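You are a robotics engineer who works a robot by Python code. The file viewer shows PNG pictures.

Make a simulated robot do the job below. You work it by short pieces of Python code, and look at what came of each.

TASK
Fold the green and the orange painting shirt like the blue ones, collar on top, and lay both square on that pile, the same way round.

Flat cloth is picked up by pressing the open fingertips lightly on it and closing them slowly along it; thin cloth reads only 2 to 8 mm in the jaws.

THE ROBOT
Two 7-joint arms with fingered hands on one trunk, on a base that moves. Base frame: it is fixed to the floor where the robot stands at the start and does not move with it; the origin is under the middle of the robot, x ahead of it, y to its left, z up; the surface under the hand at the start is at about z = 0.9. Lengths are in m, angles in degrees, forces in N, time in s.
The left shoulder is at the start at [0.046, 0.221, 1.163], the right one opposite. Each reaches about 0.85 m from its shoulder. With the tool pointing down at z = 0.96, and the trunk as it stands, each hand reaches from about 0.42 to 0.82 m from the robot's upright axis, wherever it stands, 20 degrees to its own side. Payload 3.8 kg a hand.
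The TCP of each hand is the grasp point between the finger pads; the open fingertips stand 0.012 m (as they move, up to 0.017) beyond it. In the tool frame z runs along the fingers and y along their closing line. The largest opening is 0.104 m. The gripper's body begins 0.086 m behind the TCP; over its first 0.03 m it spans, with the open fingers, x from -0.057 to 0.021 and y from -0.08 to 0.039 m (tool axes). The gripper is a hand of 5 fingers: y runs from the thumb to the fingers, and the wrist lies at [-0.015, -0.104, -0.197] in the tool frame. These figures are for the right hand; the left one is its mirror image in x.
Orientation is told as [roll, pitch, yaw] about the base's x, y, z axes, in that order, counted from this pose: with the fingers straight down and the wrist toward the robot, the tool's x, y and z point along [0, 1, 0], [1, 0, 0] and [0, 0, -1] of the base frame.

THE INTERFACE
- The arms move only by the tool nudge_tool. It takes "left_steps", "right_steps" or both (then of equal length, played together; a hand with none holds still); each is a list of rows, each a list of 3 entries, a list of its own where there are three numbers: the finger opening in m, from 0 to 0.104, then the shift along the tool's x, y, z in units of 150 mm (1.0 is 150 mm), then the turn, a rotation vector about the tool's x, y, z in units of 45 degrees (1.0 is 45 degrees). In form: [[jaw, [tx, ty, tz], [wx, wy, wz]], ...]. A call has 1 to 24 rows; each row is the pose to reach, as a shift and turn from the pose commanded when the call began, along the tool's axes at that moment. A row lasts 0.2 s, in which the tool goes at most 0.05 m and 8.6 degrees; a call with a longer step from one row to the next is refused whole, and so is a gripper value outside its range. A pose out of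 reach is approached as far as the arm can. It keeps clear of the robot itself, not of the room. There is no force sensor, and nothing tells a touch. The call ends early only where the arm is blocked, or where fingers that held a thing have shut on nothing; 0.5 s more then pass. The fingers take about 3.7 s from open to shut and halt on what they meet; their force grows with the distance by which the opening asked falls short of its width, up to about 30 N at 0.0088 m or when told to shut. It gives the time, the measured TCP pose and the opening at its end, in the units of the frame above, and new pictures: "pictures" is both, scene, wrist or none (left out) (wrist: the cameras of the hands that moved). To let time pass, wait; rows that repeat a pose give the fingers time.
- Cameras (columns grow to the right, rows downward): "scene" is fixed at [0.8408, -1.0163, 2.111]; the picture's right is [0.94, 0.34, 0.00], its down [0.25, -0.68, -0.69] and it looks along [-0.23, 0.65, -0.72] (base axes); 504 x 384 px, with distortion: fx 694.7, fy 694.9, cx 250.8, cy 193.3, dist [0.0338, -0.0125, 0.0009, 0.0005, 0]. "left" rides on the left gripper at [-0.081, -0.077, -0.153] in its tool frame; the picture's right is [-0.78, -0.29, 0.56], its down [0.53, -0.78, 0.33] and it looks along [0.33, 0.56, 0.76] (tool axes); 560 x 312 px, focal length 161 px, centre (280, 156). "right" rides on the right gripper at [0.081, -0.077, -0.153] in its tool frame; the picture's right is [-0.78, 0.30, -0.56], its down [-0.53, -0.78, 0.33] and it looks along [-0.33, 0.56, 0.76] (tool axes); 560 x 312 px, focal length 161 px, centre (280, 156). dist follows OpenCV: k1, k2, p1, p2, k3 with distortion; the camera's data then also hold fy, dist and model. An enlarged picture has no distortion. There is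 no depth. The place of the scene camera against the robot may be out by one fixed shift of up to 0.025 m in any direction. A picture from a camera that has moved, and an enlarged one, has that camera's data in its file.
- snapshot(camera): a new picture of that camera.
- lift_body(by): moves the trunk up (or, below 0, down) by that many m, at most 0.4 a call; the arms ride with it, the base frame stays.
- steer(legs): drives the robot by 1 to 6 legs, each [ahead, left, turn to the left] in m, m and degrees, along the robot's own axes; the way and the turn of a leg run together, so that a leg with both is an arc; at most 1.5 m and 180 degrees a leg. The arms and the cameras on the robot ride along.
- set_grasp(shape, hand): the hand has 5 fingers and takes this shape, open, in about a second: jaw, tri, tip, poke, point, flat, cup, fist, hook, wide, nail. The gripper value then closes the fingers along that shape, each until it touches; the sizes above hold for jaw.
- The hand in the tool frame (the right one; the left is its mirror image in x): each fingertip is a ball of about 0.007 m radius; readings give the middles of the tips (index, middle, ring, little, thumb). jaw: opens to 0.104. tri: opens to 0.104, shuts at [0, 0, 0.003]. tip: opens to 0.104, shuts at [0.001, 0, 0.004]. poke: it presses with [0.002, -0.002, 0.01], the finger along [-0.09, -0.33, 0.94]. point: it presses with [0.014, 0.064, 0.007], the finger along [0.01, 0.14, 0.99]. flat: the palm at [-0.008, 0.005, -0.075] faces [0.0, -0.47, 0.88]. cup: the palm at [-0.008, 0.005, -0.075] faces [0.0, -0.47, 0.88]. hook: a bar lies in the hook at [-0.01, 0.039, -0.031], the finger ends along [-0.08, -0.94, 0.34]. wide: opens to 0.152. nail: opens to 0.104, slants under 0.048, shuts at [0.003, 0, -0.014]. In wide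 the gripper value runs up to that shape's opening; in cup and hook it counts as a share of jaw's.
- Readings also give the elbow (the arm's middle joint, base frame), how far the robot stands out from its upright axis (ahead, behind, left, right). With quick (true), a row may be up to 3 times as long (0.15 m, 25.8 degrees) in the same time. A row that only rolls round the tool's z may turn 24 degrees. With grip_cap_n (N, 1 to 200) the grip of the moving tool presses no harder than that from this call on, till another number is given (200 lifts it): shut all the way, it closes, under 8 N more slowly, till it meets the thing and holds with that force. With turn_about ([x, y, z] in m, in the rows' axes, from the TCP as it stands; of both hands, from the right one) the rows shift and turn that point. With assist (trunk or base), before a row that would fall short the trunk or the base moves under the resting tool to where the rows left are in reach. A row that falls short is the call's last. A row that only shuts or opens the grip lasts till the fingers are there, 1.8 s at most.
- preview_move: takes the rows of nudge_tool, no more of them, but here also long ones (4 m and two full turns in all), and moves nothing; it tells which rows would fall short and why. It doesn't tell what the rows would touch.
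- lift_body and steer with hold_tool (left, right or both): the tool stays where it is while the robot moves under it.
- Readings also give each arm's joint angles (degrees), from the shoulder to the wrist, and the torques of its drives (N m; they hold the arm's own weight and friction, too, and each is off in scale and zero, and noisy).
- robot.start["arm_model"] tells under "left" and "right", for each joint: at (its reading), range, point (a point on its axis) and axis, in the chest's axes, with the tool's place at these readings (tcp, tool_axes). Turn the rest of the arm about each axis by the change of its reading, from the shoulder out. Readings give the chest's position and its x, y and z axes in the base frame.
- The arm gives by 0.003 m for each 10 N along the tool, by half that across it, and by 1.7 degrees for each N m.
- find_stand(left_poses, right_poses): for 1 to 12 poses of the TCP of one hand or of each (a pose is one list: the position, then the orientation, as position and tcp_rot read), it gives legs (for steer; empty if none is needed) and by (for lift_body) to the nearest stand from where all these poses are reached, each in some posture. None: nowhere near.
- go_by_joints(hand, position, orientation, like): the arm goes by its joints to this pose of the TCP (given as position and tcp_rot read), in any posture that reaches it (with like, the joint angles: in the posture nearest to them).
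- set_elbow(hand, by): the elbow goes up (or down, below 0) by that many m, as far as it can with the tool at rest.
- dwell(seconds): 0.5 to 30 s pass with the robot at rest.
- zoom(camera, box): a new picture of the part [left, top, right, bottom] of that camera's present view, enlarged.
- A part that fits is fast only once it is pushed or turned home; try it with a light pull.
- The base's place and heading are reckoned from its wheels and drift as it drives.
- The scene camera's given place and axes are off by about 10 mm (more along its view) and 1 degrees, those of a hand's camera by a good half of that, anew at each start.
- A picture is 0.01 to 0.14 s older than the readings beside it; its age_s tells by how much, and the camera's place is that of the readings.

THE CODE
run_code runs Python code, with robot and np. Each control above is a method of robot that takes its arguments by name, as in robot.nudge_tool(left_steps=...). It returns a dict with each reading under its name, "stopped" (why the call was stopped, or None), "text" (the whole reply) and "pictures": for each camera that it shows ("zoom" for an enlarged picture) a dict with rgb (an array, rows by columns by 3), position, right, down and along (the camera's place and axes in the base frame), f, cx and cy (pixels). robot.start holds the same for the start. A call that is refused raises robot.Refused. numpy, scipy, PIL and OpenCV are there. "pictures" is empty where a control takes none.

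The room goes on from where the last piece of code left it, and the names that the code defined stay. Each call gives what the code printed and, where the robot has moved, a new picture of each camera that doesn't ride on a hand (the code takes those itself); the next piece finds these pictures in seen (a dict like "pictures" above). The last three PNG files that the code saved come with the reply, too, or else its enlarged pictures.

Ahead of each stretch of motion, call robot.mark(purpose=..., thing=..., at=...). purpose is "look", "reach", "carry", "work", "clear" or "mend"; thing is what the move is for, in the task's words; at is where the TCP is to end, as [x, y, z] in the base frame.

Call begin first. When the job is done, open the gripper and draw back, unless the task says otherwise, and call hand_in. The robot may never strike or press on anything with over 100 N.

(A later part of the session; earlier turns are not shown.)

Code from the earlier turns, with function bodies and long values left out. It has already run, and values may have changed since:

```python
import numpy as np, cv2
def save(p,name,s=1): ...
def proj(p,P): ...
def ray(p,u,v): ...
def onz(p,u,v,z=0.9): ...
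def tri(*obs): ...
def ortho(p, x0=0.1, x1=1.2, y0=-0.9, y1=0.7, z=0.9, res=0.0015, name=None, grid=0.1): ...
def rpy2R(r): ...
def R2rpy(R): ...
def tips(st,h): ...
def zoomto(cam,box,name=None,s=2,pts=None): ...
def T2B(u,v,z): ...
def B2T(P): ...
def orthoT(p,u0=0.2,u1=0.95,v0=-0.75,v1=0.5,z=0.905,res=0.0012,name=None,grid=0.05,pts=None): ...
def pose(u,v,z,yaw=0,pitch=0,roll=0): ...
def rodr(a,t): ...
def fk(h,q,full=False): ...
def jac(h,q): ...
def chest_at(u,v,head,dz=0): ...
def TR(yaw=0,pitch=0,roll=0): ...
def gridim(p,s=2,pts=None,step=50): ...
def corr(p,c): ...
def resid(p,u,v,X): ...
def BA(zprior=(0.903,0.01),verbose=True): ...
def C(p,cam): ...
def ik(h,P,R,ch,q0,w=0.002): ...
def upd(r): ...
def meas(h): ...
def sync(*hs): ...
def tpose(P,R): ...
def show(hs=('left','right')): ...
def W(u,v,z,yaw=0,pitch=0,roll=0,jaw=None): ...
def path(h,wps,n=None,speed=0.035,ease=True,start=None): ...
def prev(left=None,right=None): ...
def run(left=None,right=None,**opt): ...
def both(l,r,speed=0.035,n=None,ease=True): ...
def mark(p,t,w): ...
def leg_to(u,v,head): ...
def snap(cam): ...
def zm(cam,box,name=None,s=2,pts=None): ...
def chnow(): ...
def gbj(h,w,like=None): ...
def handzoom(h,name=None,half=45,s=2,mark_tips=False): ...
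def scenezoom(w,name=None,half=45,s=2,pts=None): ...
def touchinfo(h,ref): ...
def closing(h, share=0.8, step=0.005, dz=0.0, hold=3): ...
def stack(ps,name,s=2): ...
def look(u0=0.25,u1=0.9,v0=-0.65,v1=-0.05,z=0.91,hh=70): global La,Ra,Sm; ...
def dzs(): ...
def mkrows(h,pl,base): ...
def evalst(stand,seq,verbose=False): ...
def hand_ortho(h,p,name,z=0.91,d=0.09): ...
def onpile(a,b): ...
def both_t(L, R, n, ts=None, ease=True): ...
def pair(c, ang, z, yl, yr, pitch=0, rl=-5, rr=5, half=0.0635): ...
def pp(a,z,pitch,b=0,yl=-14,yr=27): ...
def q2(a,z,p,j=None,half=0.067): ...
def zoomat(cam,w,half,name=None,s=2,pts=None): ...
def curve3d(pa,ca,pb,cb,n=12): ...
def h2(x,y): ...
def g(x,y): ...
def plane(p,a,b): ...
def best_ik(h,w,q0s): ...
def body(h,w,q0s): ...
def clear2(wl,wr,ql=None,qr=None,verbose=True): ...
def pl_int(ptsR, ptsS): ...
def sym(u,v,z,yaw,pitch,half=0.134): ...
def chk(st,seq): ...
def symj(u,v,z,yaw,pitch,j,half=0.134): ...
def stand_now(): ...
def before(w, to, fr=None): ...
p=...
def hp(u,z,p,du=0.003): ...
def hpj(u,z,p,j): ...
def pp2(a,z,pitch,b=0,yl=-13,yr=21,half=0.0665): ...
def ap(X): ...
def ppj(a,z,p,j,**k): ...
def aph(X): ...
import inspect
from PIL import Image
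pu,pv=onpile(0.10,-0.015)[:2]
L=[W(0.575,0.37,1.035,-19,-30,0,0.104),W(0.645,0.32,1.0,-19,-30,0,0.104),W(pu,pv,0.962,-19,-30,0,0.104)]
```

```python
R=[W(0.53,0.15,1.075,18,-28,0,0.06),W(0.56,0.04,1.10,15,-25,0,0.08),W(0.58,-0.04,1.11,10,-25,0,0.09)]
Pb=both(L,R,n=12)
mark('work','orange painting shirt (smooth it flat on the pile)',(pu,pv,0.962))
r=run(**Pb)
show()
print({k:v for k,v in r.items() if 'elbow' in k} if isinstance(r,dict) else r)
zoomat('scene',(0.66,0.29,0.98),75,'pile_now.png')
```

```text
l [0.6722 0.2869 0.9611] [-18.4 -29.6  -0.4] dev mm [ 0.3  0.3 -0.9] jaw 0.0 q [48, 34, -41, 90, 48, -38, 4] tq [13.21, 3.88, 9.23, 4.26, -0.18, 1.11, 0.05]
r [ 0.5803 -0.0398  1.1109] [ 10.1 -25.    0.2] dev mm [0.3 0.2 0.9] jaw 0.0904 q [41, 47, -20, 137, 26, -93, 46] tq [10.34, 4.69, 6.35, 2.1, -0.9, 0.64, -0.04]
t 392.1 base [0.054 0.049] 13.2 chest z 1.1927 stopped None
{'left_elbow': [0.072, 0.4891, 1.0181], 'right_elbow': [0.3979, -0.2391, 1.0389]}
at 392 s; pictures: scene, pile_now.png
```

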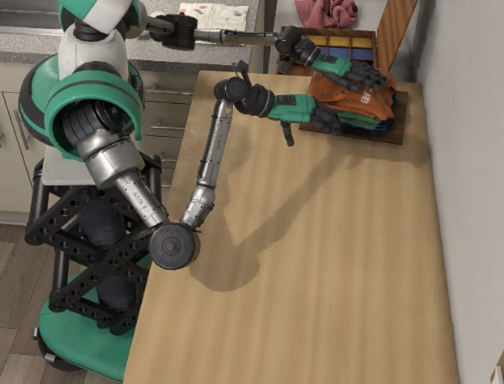

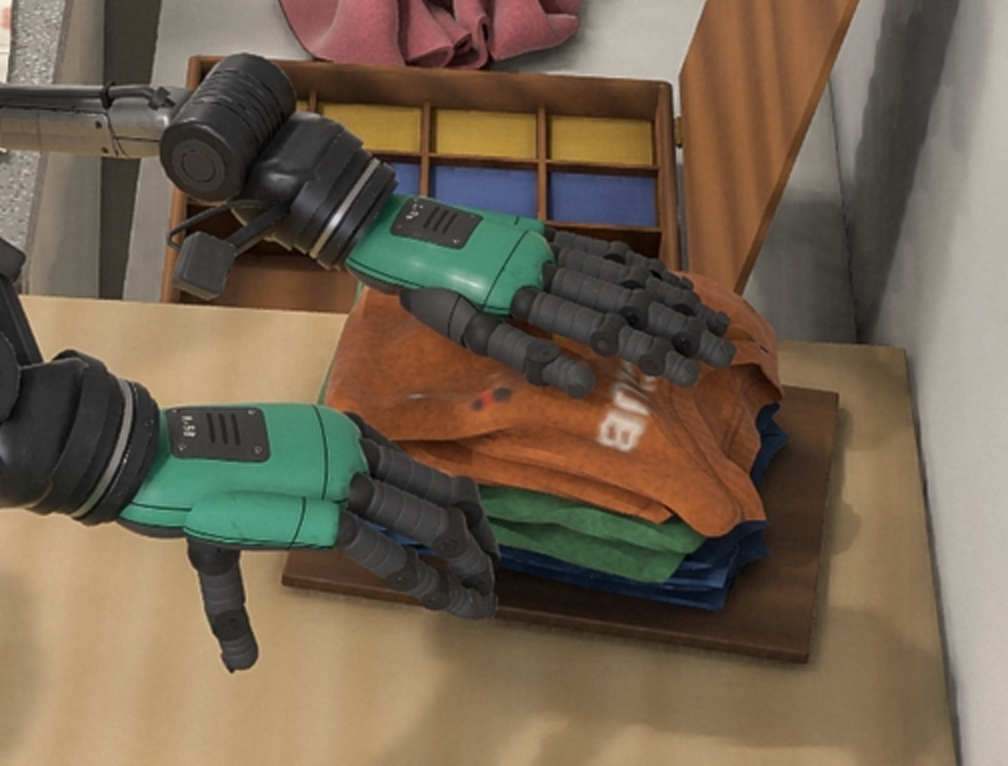

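```python
rows=path('left',[W(pu,pv,0.927,-19,-30,0,0.104)],n=5)
print(prev(left=rows)['text'][:200])
mark('work','orange painting shirt (smooth it flat on the pile)',(pu,pv,0.927))
r=run(left=rows)
show()
print({k:v for k,v in r.items() if 'elbow' in k})
zoomat('scene',(0.66,0.29,0.98),75,'pile_now.png')
Image.fromarray(robot.snapshot(camera='right')['pictures']['right']['rgb']).resize((1120,624)).save('right_now.png')
Image.fromarray(robot.snapshot(camera='left')['pictures']['left']['rgb']).resize((1120,624)).save('left_now.png')
```

```text
every row is in reach
left fingertips at the last pose, as now bent (base frame): [[0.65, 0.426, 0.996], [0.664, 0.448, 0.996], [0.656, 0.471, 0.996], [0.632, 0.495, 0.995], [0.603, 0.401, 0.995]]
every row is in reach
left fingertips at the last pose, as now bent (base frame): [[0.65, 0.426, 0.996], [0.664, 0.448, 0.996], [0.656, 0.471, 0.996], [0.632, 0.495, 0.995], [0.603, 0.401, 0.995]]
l [0.6711 0.2873 0.9267] [-18.5 -29.7  -0.4] dev mm [-0.8  0.7 -0.3] jaw 0.0 q [46, 33, -42, 88, 47, -34, 2] tq [13.05, 3.27, 8.39, 3.45, -0.11, 0.96, 0.0]
r [ 0.58  -0.04   1.111] [ 10.1 -25.    0.2] dev mm [ 0. -0.  1.] jaw 0.0904 q [41, 47, -20, 137, 26, -93, 46] tq [10.15, 4.34, 6.33, 2.15, -0.77, 0.67, 0.02]
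t 393.6 base [0.054 0.049] 13.2 chest z 1.1927 stopped None
{'left_elbow': [0.067, 0.483, 1.008], 'right_elbow': [0.3979, -0.2391, 1.0389]}
at 394 s; pictures: scene, pile_now.png, right_now.png, left_now.png
```

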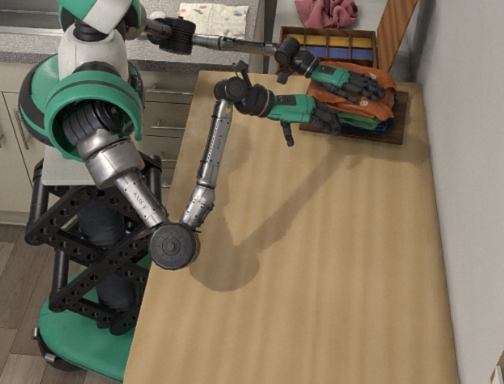

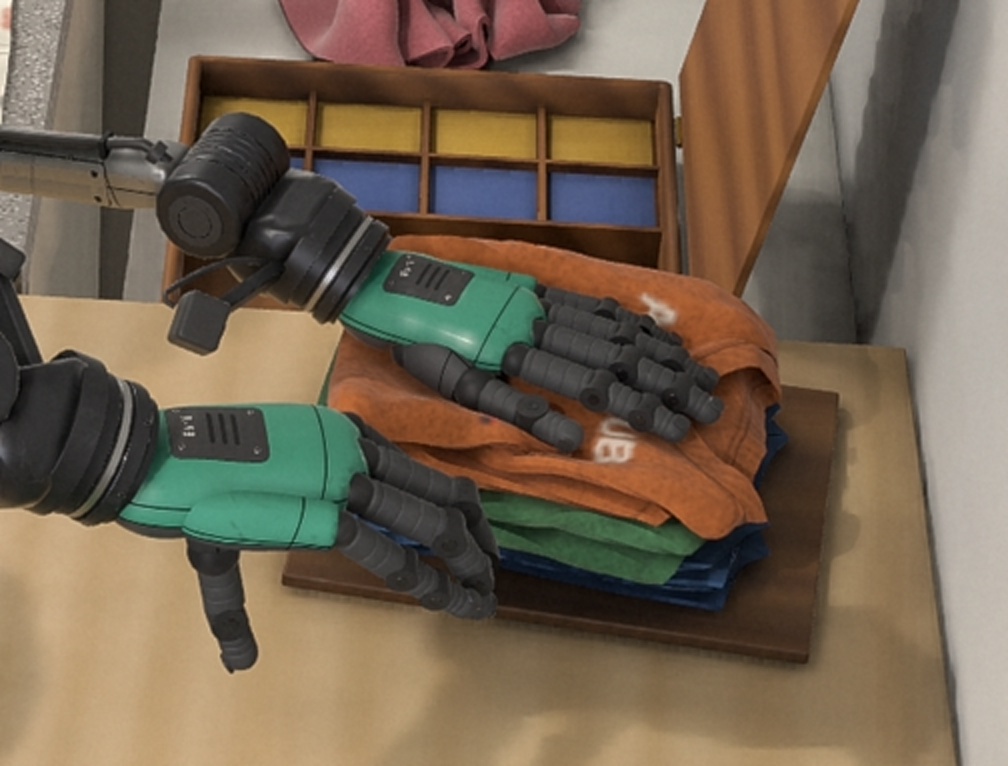

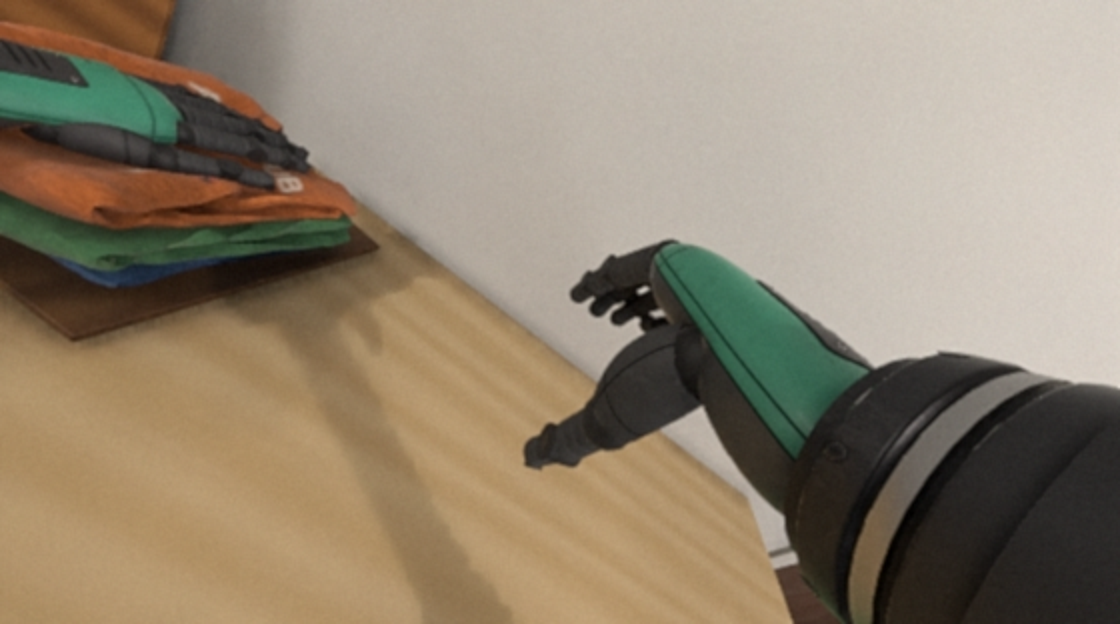

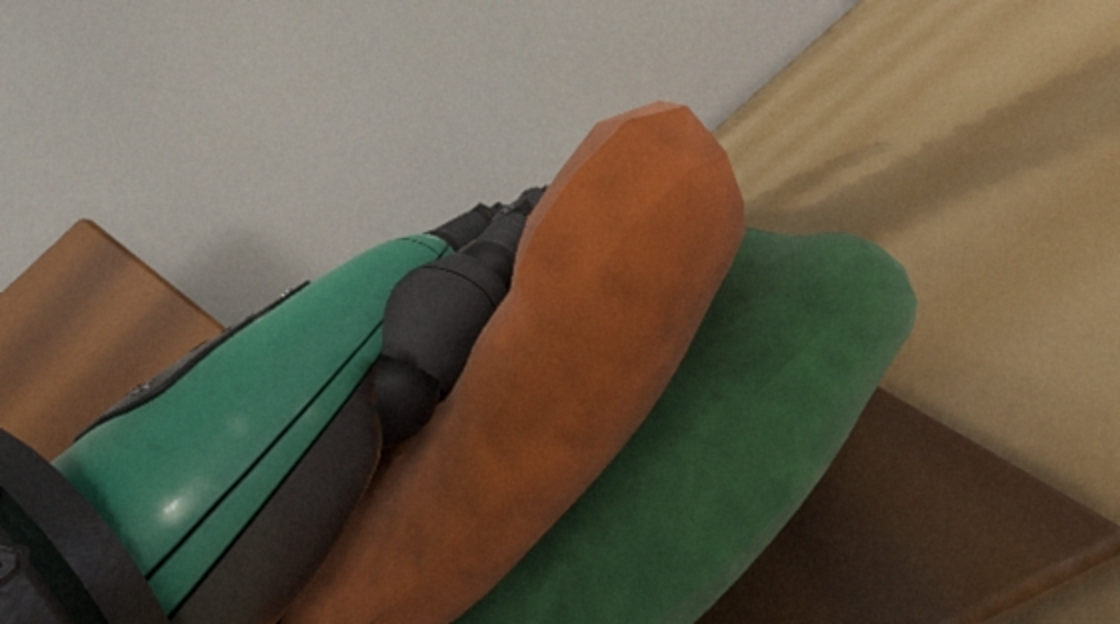

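```python
for wps in ([W(pu,pv,0.975,-19,-30,0,0.104),W(0.655,0.295,1.03,-19,-30,0,0.104),W(0.58,0.35,1.10,-15,-28,0,0.104),W(0.50,0.41,1.13,-8,-25,0,0.104)],
            [W(pu,pv,0.975,-19,-30,0,0.104),W(0.655,0.295,1.03,-19,-30,0,0.104),W(0.59,0.35,1.10,-15,-28,0,0.104),W(0.53,0.40,1.13,-10,-25,0,0.104)]):
    rows=path('left',wps,n=13)
    t=prev(left=rows)['text']
    if t.startswith('every row'): break
print(len(rows), wps[-1])
```

```text
every row is in reach
left fingertips at the last pose, as now bent (base frame): [[0.462, 0.517, 1.193], [0.471, 0.542, 1.192], [0.459, 0.562, 1.193], [0.431, 0.581, 1.194], [0.421, 0.484, 1.197]]
13 [0.5, 0.41, 1.13, -8, -25, 0, 0.104]
at 394 s; pictures: scene
```

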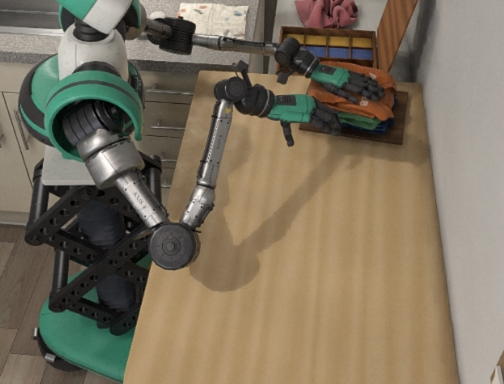

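```python
wps=[W(pu,pv,0.975,-19,-30,0,0.104),W(0.655,0.295,1.03,-19,-30,0,0.104),W(0.59,0.35,1.10,-17,-29,0,0.104),W(0.53,0.39,1.13,-15,-28,0,0.104)]
rows=path('left',wps,n=12)
t=prev(left=rows)['text']
assert t.startswith('every row')
mark('clear','orange painting shirt',(0.53,0.39,1.13))
r=run(left=rows)
show()
print({k:v for k,v in r.items() if 'elbow' in k})
zoomat('scene',(0.66,0.29,0.98),75,'pile_now.png')
Image.fromarray(robot.snapshot(camera='right')['pictures']['right']['rgb']).resize((1120,624)).save('right_now.png')
Image.fromarray(robot.snapshot(camera='left')['pictures']['left']['rgb']).resize((1120,624)).save('left_now.png')
```

```text
every row is in reach
left fingertips at the last pose, as now bent (base frame): [[0.491, 0.496, 1.197], [0.503, 0.519, 1.196], [0.494, 0.541, 1.197], [0.468, 0.564, 1.197], [0.446, 0.468, 1.198]]
l [0.5305 0.3909 1.1296] [-14.6 -28.   -0.4] dev mm [ 0.5  0.9 -0.4] jaw 0.0 q [44, 66, -19, 118, 72, -53, 12] tq [8.77, 8.32, 10.12, 0.12, -0.25, 1.13, 0.02]
r [ 0.58   -0.0399  1.111 ] [ 10.1 -25.    0.2] dev mm [0.  0.1 1. ] jaw 0.0904 q [42, 47, -20, 137, 26, -93, 46] tq [10.51, 4.18, 6.54, 2.06, -0.83, 0.64, -0.01]
t 397.3 base [0.054 0.049] 13.2 chest z 1.1923 stopped None
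{'left_elbow': [-0.0588, 0.5531, 1.1069], 'right_elbow': [0.3979, -0.2391, 1.0389]}
at 397 s; pictures: scene, pile_now.png, right_now.png, left_now.png
```

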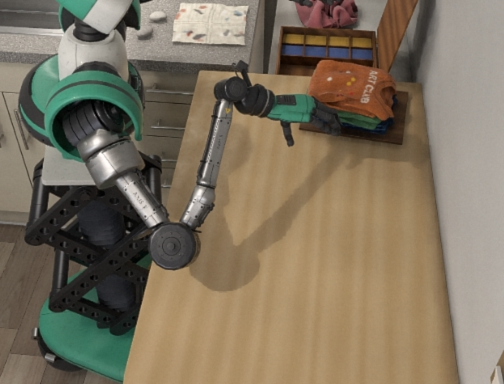

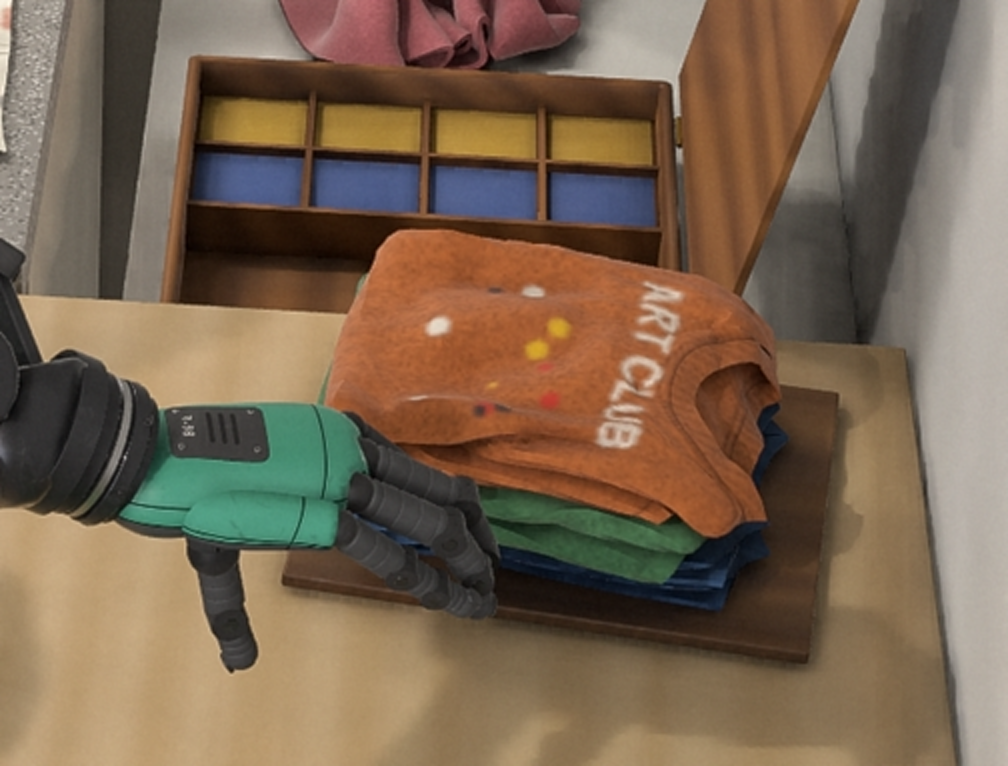

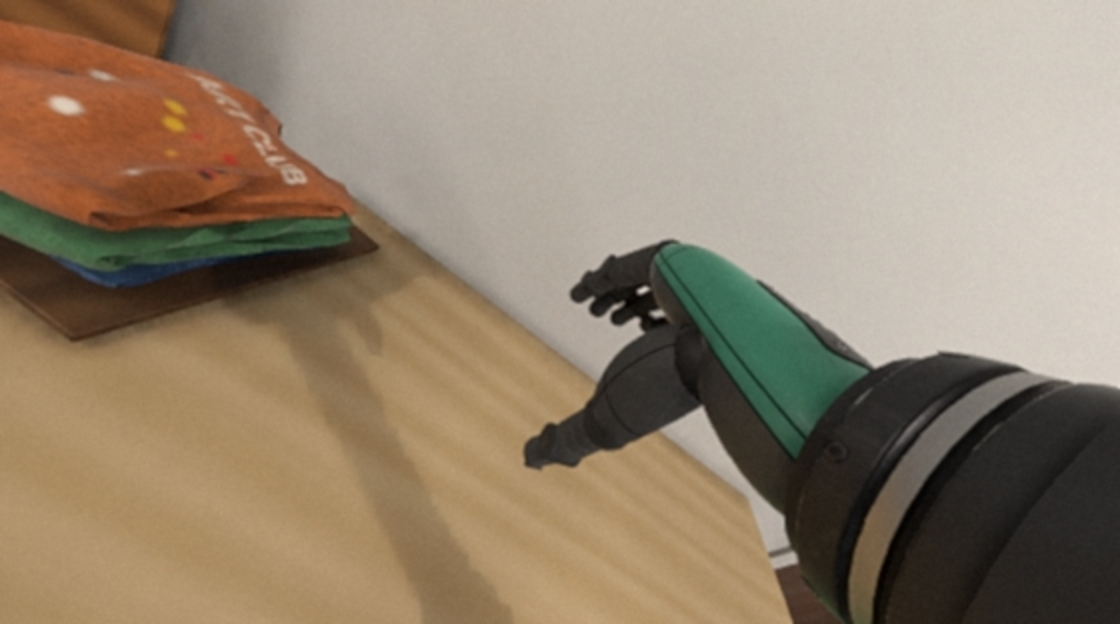

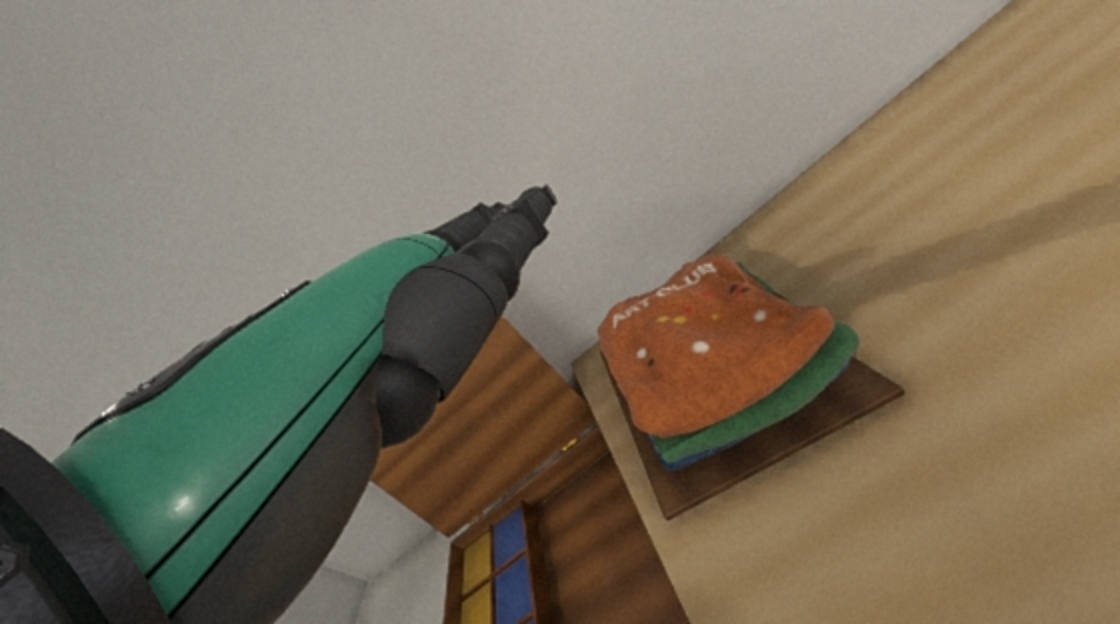

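```python
mark('clear','orange painting shirt',(0.53,0.39,1.13))
r=robot.set_grasp(shape='jaw',hand='left'); upd(r); show()
a=robot.start['pictures']['scene']['rgb']; b=robot.snapshot(camera='scene')['pictures']['scene']['rgb']
Image.fromarray(np.hstack([a,b])).resize((1512,576)).save('cmp.png')
Image.fromarray(np.vstack([a[0:160,120:440],b[0:160,120:440]])).resize((1120,1120),Image.BICUBIC).save('cmp2.png')
```

```text
l [0.5306 0.391  1.1294] [-14.7 -28.   -0.3] dev mm [ 0.6  1.  -0.6] jaw 0.0999 q [44, 66, -19, 118, 72, -53, 11] tq [9.21, 8.15, 9.92, 0.18, -0.33, 1.0, 0.03]
r [ 0.5801 -0.0399  1.1109] [ 10.1 -25.    0.2] dev mm [0.1 0.1 0.9] jaw 0.0904 q [42, 47, -20, 137, 26, -93, 46] tq [10.68, 4.53, 6.15, 2.35, -0.76, 0.63, 0.02]
t 398.2 base [0.054 0.049] 13.2 chest z 1.1923 stopped None
at 398 s; pictures: scene, cmp.png, cmp2.png
```

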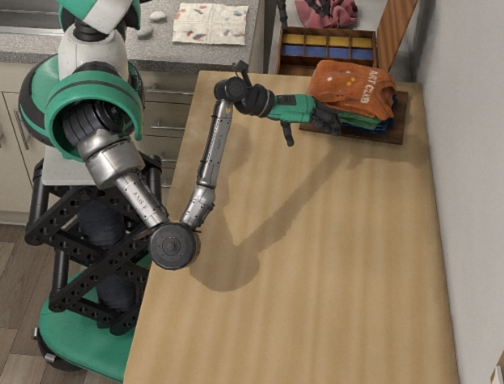

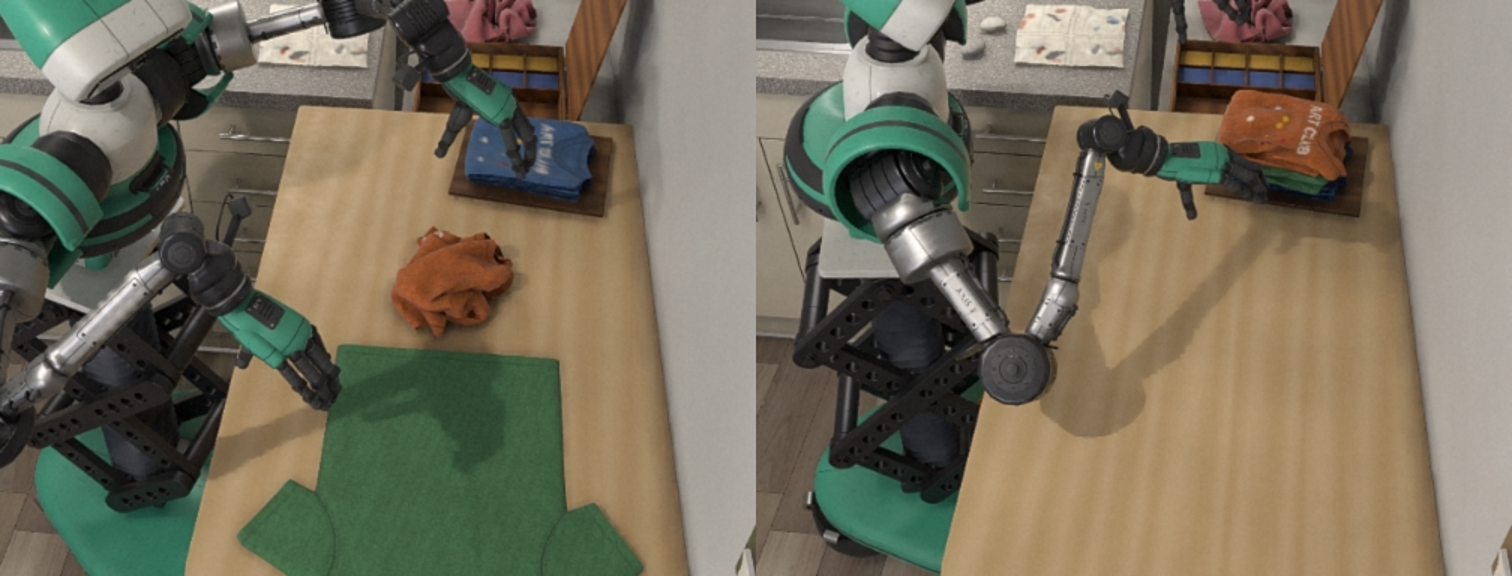

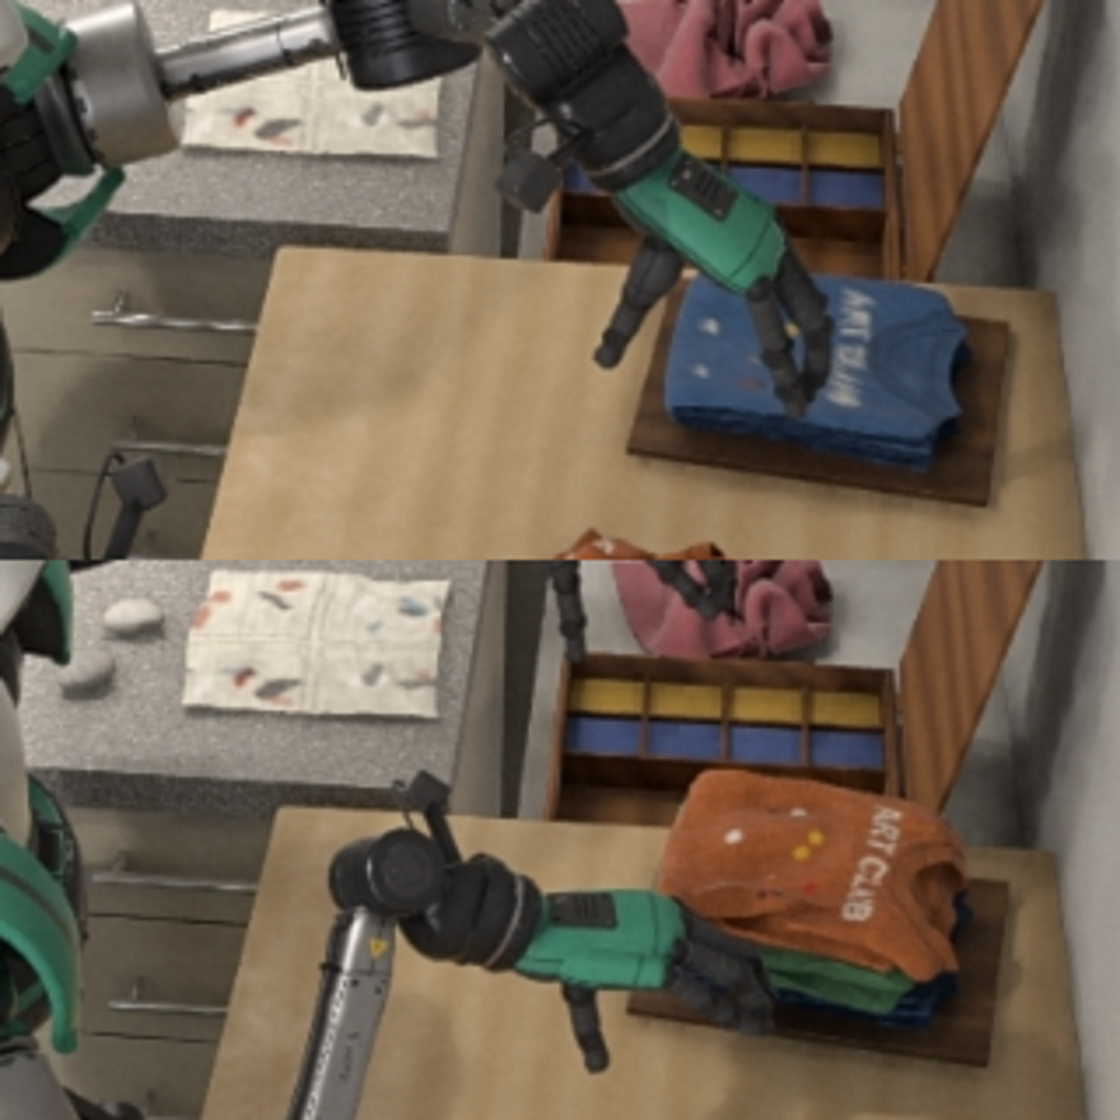

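Request:
hand_in()

```text
Handed in.
```

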